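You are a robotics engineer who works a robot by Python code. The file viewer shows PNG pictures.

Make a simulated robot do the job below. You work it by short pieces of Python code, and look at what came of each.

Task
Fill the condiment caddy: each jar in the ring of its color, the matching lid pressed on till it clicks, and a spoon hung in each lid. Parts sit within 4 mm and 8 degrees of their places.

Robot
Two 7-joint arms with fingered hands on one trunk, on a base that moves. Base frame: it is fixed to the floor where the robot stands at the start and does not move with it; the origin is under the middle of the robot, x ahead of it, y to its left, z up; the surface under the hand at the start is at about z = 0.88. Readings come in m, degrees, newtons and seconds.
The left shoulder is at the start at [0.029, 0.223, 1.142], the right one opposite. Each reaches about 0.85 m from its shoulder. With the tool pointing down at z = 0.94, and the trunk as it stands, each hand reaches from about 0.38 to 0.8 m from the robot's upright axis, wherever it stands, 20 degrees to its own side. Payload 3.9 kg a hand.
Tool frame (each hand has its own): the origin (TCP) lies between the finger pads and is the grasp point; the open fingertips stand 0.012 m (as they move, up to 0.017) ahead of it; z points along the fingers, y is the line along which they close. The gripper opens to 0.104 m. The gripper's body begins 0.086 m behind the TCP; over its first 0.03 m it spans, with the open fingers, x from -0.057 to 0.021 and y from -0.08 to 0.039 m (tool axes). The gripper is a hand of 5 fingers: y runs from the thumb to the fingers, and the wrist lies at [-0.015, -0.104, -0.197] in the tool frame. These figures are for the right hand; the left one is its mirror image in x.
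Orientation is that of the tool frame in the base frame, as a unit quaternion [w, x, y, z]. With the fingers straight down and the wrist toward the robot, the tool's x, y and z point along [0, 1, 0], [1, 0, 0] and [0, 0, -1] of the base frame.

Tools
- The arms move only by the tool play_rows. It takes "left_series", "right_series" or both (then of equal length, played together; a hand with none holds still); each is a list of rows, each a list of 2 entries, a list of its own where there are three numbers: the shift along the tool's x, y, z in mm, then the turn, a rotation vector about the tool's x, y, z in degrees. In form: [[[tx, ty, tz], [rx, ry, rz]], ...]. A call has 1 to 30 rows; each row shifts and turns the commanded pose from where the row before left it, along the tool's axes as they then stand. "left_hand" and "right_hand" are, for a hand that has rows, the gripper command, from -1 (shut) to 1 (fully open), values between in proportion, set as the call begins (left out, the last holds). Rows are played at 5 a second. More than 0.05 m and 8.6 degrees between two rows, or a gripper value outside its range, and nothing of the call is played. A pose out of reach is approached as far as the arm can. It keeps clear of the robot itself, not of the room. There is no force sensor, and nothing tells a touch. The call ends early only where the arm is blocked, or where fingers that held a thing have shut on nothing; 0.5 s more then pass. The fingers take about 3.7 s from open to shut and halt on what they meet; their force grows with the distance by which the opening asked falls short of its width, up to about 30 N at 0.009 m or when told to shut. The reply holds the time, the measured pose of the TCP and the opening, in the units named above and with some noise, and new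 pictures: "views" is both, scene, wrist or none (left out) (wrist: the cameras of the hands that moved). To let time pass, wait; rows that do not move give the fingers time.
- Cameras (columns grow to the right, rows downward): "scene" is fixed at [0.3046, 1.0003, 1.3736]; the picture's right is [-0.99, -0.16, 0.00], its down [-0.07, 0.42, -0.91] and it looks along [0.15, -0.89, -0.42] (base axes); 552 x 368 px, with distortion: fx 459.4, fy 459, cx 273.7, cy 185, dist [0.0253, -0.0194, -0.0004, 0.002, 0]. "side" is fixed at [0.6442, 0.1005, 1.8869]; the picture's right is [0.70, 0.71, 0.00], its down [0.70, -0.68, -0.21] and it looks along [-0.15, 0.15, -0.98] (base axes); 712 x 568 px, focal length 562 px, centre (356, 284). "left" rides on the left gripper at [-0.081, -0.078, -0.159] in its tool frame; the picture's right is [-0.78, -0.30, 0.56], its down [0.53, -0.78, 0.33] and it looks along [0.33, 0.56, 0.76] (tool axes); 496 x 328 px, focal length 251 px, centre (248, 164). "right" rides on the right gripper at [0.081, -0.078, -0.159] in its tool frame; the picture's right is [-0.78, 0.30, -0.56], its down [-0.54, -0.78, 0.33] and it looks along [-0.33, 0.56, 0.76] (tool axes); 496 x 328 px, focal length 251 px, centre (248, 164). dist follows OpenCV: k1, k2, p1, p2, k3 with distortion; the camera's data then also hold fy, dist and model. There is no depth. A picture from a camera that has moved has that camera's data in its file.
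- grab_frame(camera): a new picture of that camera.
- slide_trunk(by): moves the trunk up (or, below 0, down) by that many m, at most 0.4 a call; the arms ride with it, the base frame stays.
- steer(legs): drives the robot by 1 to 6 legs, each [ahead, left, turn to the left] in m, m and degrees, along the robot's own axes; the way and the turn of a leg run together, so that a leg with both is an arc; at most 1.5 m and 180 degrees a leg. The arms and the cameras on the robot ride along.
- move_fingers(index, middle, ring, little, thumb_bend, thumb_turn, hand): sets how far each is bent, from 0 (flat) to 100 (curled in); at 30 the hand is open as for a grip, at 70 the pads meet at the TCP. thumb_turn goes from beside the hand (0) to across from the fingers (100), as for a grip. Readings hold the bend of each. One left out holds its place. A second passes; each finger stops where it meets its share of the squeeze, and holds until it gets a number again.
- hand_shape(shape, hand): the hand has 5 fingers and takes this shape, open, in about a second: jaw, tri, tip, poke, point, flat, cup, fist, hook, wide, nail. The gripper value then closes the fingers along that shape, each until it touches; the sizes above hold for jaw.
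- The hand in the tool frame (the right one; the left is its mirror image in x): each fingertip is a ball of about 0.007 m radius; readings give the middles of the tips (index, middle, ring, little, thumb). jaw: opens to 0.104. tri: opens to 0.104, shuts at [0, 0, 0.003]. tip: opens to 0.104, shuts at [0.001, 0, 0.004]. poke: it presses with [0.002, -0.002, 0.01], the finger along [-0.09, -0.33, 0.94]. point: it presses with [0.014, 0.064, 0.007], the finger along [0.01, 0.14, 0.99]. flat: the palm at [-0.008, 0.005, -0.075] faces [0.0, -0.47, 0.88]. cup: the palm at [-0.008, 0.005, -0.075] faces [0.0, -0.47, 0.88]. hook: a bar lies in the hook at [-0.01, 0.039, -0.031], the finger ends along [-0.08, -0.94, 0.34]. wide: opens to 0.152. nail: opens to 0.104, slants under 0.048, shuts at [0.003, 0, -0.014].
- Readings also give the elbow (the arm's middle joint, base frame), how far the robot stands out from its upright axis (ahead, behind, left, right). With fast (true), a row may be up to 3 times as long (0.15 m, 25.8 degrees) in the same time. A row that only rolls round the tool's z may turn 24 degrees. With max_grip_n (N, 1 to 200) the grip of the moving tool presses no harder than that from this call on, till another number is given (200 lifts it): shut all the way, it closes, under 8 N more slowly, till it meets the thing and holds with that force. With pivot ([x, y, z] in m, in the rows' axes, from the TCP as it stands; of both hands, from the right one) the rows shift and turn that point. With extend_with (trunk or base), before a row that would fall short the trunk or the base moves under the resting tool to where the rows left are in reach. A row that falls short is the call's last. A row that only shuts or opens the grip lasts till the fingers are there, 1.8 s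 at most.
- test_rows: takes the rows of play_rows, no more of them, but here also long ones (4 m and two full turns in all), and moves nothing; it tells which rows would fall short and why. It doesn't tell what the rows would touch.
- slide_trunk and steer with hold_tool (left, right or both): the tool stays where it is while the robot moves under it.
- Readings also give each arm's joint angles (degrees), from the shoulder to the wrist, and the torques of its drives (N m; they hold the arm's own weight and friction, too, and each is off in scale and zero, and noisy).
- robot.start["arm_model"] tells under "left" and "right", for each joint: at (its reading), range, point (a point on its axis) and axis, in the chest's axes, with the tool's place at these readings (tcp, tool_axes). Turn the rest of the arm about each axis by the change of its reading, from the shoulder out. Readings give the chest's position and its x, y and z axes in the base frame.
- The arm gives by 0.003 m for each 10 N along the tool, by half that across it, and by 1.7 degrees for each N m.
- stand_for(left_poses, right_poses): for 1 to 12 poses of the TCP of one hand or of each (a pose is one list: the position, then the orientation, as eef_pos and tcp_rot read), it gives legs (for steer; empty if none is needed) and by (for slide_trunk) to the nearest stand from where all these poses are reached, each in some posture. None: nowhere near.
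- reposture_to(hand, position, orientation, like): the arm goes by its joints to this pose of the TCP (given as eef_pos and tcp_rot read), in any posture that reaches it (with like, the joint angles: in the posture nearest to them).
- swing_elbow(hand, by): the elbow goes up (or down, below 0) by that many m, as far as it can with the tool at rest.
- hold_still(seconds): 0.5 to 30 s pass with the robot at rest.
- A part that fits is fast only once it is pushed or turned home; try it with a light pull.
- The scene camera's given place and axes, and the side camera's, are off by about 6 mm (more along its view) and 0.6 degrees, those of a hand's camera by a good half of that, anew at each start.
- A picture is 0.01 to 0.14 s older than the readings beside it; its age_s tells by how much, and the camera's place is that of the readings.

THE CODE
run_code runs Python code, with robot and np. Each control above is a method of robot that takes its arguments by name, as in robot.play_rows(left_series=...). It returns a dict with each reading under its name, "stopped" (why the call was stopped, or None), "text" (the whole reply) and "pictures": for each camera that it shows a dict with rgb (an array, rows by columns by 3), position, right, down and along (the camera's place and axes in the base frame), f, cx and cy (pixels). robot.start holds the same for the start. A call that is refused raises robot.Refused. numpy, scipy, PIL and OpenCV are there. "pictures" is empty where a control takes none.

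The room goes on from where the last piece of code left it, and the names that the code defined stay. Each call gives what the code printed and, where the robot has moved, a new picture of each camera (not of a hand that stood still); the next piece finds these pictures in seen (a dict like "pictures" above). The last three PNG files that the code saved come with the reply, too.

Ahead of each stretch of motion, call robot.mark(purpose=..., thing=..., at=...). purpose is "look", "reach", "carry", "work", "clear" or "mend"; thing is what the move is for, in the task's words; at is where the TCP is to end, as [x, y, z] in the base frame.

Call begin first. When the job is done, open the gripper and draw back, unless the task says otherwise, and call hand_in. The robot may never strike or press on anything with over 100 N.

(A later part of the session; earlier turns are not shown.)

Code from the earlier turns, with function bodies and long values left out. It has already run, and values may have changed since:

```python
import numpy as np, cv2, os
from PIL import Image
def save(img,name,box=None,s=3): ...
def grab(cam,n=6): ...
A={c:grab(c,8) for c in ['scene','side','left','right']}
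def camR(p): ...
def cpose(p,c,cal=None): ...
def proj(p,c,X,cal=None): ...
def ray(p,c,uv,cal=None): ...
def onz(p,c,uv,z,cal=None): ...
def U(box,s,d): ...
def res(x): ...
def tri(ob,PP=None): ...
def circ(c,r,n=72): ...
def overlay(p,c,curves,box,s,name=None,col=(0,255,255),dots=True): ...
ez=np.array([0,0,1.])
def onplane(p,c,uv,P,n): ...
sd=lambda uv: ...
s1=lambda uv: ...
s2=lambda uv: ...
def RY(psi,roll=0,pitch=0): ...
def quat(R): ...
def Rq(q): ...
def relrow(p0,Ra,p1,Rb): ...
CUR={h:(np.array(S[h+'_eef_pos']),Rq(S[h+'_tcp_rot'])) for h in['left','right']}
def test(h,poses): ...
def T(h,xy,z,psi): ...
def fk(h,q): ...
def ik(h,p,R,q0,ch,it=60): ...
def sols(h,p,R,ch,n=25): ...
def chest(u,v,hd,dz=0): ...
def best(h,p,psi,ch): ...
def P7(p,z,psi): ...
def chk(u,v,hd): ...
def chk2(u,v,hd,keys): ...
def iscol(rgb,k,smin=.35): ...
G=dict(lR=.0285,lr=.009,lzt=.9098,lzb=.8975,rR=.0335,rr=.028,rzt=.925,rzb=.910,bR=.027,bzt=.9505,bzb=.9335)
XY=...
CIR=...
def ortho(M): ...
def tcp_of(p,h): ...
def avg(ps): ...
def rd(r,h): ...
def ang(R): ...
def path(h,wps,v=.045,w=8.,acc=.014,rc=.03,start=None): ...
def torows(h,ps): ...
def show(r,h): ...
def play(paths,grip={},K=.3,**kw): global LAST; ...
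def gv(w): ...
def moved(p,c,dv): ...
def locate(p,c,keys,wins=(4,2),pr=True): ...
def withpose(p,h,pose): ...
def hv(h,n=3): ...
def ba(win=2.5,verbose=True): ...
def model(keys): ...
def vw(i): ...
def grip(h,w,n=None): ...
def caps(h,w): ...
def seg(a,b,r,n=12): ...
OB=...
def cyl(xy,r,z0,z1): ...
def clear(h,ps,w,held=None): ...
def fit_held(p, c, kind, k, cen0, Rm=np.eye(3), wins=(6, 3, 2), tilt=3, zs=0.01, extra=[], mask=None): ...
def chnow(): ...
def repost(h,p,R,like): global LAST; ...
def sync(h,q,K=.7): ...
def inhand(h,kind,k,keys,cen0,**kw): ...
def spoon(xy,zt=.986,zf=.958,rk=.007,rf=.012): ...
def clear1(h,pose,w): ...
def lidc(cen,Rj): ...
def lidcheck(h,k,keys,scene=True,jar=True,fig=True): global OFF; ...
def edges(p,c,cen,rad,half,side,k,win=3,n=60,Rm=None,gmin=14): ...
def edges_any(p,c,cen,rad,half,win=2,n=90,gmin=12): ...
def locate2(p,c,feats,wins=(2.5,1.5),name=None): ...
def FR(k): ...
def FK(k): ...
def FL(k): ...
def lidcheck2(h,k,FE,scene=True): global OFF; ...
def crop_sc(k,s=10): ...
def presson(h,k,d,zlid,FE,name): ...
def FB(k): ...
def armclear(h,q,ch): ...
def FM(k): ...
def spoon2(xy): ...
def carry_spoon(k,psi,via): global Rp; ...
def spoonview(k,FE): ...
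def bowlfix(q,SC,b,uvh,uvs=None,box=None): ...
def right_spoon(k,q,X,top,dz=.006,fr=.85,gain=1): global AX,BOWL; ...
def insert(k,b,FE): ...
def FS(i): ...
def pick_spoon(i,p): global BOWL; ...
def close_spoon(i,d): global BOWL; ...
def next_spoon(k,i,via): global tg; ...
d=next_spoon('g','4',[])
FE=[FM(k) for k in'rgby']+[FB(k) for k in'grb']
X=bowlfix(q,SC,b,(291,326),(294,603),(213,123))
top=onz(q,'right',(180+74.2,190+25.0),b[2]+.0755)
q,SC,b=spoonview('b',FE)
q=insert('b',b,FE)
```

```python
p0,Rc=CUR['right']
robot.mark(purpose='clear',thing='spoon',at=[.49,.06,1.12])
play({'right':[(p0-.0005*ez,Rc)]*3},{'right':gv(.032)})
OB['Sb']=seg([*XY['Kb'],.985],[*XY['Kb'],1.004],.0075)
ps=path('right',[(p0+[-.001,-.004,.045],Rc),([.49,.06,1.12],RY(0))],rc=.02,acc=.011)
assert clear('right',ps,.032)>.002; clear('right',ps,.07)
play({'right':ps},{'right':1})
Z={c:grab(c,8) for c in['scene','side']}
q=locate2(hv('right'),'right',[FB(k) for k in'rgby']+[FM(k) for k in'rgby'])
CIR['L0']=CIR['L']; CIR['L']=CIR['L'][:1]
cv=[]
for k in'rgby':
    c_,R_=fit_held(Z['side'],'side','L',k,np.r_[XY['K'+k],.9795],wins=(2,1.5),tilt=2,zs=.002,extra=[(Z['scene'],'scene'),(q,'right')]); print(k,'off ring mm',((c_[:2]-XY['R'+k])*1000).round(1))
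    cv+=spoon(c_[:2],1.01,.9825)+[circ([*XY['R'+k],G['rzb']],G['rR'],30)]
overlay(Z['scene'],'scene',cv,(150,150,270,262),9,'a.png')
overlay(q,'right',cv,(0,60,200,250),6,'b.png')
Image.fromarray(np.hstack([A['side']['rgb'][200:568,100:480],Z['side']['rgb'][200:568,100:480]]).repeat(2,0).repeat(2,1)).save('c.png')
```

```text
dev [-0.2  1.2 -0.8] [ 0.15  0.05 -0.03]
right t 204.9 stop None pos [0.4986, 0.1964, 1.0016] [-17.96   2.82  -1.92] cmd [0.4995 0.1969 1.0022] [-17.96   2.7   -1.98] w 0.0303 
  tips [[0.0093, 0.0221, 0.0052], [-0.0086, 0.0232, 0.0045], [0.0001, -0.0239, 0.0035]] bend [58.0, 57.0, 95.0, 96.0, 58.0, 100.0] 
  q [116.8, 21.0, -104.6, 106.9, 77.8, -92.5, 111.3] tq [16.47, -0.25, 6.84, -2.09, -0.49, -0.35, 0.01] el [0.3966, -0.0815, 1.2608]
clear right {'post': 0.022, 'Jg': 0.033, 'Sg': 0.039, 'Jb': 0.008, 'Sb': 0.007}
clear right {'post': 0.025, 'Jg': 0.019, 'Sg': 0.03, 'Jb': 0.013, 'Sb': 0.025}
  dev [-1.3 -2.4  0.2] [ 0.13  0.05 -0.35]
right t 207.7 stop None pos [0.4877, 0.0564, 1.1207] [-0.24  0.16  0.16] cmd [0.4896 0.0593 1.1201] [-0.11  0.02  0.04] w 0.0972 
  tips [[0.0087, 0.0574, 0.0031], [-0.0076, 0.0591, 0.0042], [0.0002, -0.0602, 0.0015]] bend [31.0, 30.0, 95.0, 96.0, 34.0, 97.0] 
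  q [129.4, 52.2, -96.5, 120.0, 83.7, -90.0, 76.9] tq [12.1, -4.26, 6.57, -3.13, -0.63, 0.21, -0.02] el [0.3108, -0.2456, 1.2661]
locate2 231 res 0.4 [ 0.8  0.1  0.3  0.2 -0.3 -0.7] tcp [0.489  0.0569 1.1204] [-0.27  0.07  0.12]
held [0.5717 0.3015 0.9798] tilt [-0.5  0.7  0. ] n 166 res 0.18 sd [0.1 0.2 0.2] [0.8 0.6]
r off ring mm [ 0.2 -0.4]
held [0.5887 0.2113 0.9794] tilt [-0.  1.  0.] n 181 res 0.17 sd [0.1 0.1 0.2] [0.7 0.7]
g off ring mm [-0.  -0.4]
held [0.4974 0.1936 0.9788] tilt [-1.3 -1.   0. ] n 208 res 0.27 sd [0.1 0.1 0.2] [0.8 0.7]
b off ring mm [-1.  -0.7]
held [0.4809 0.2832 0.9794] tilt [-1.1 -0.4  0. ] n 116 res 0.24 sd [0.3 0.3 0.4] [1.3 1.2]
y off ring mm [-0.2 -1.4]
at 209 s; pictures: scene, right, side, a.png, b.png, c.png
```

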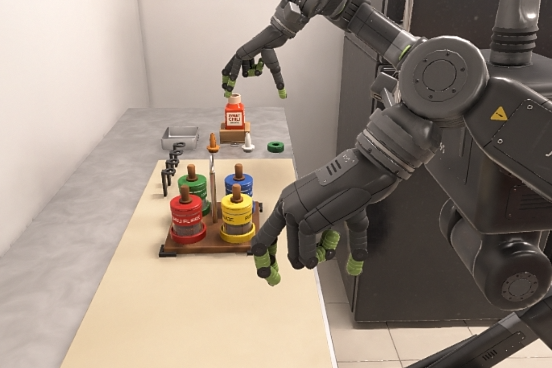

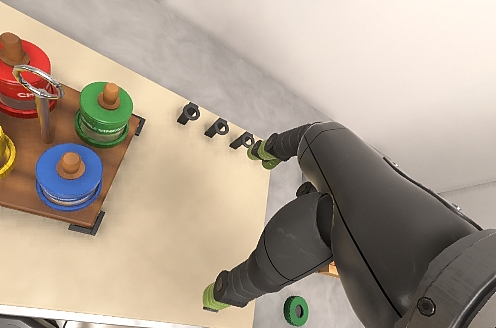

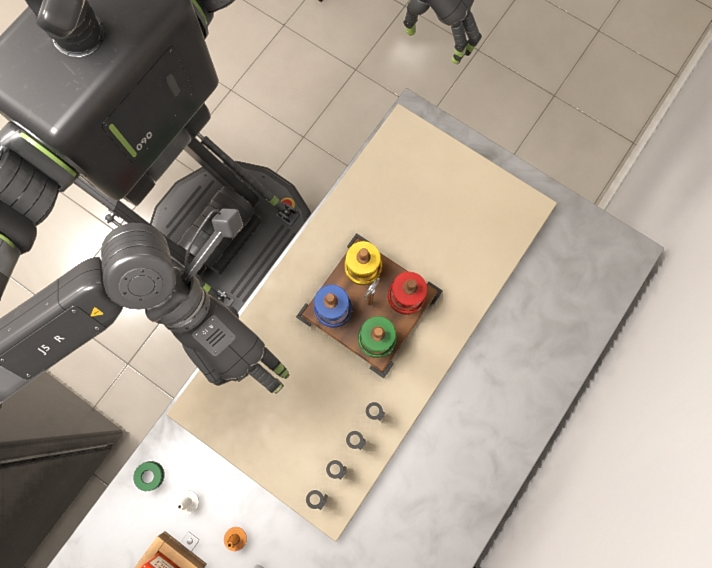

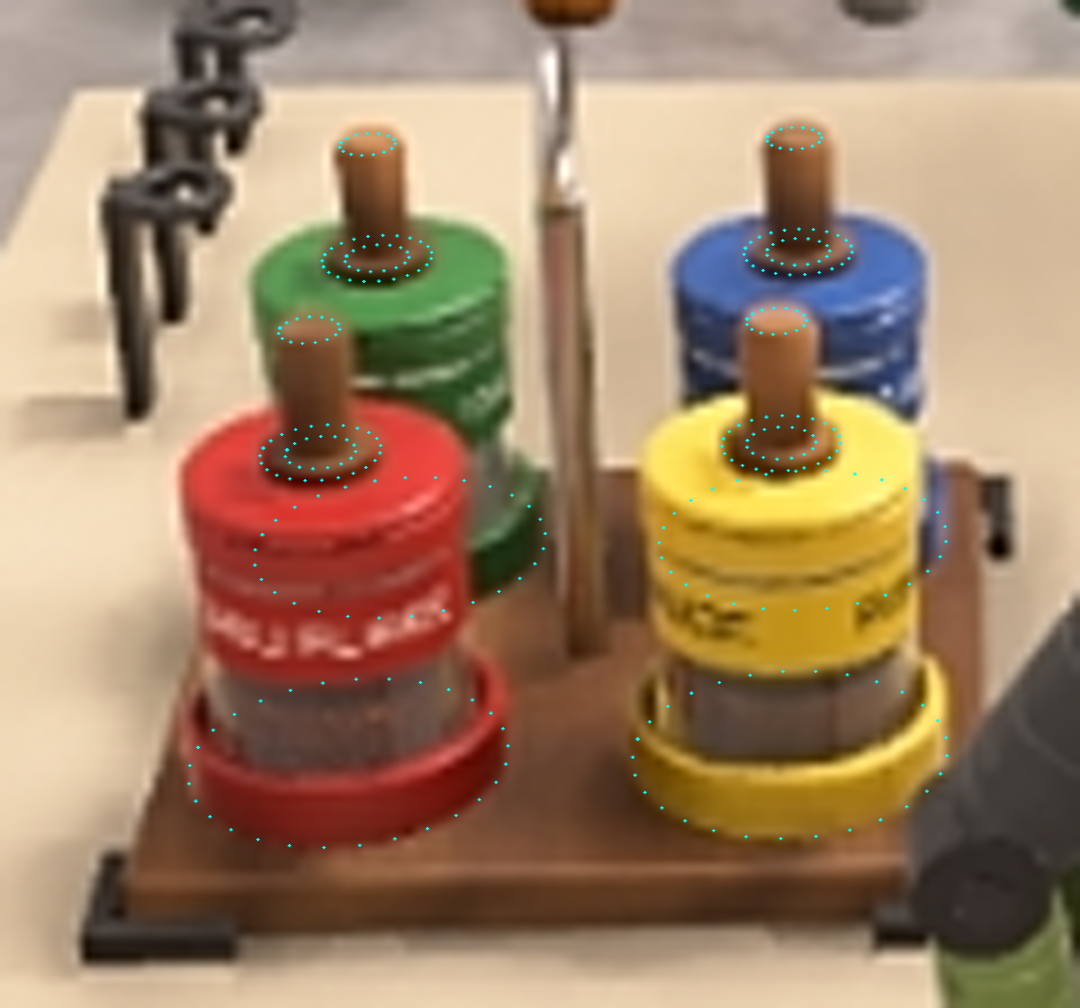

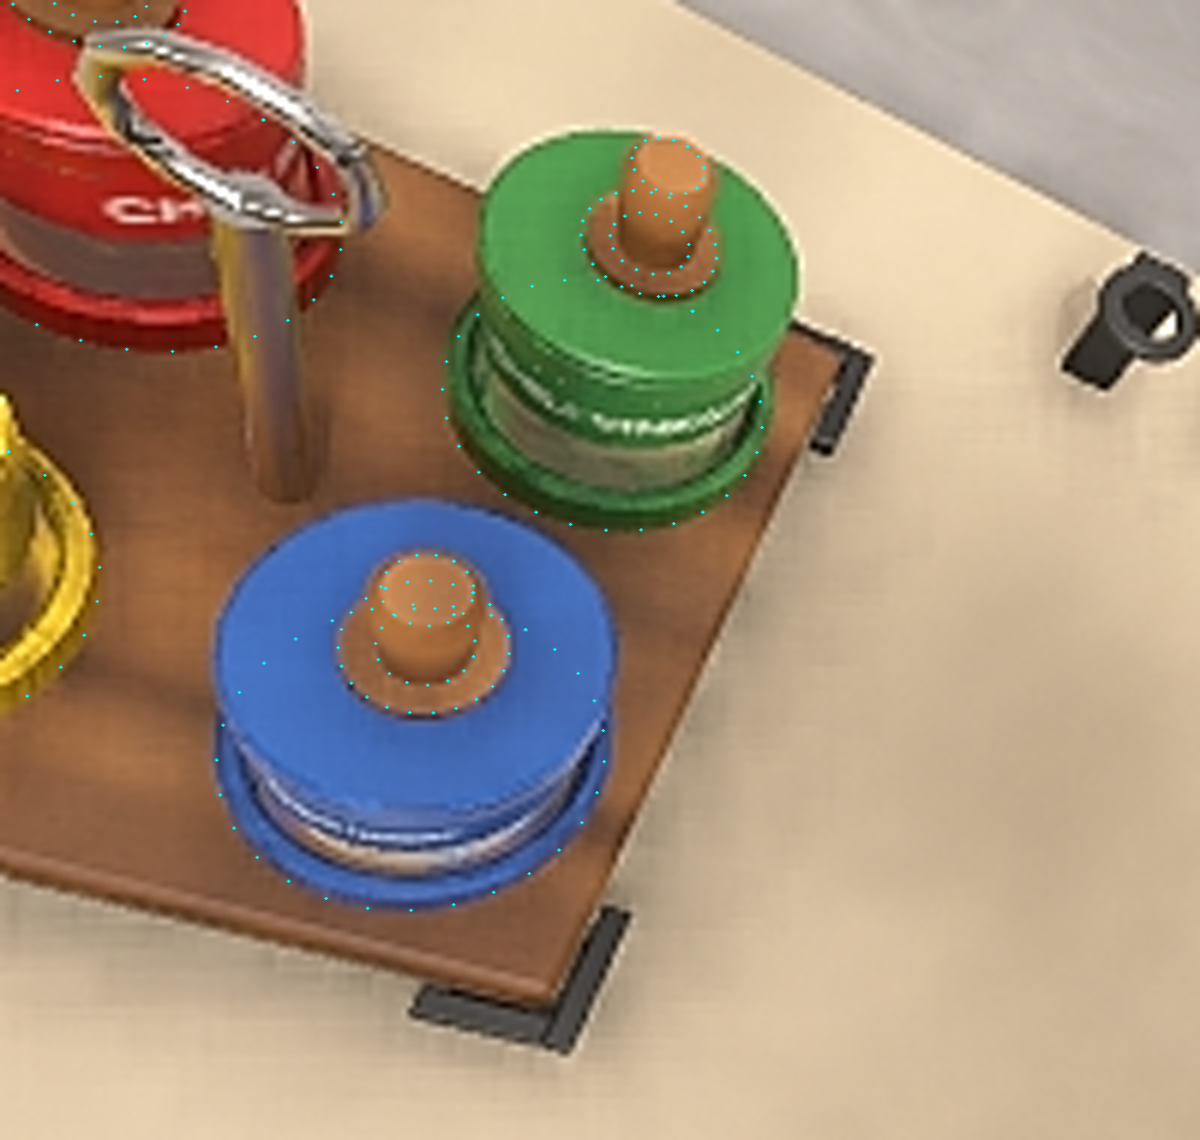

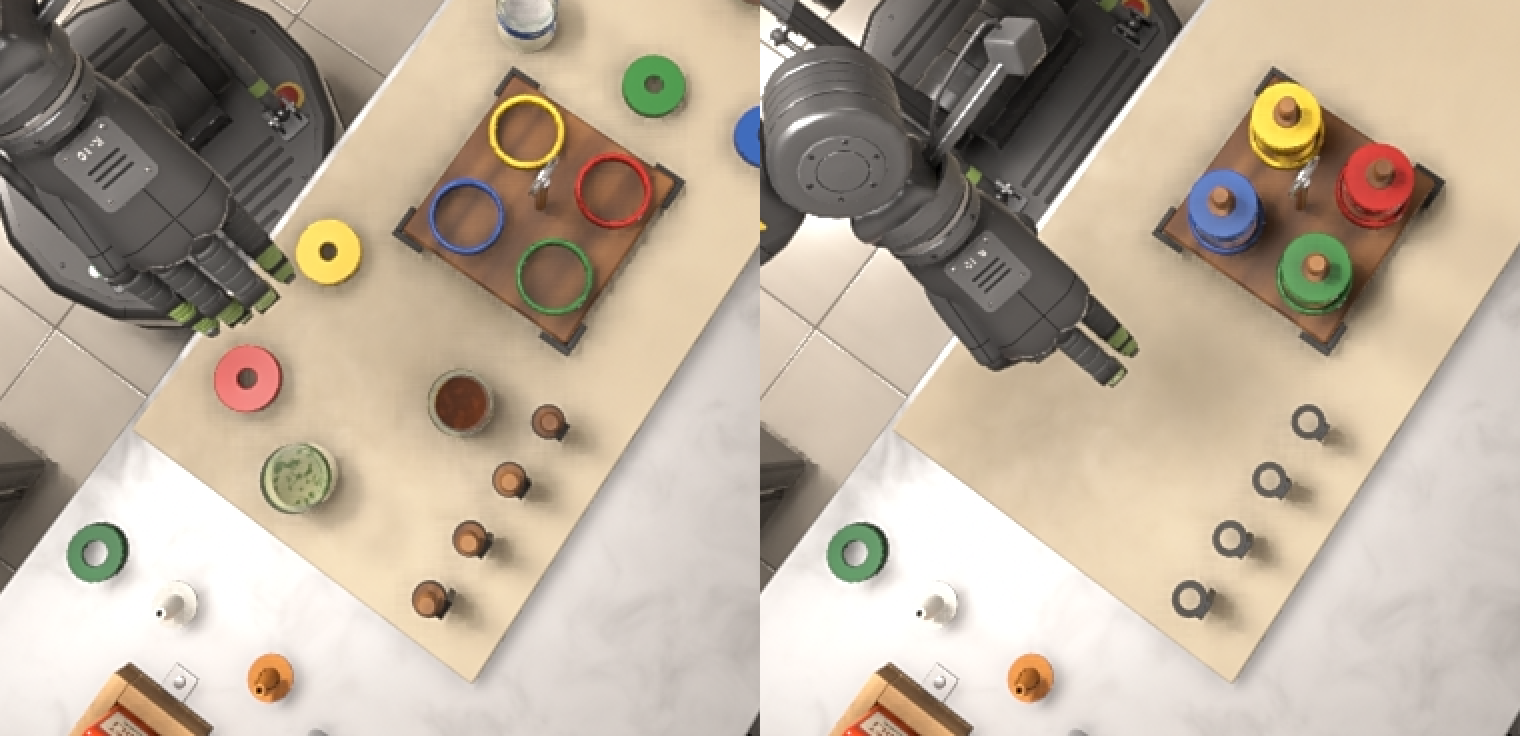

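Request:
hand_in()

```text
Handed in.
```

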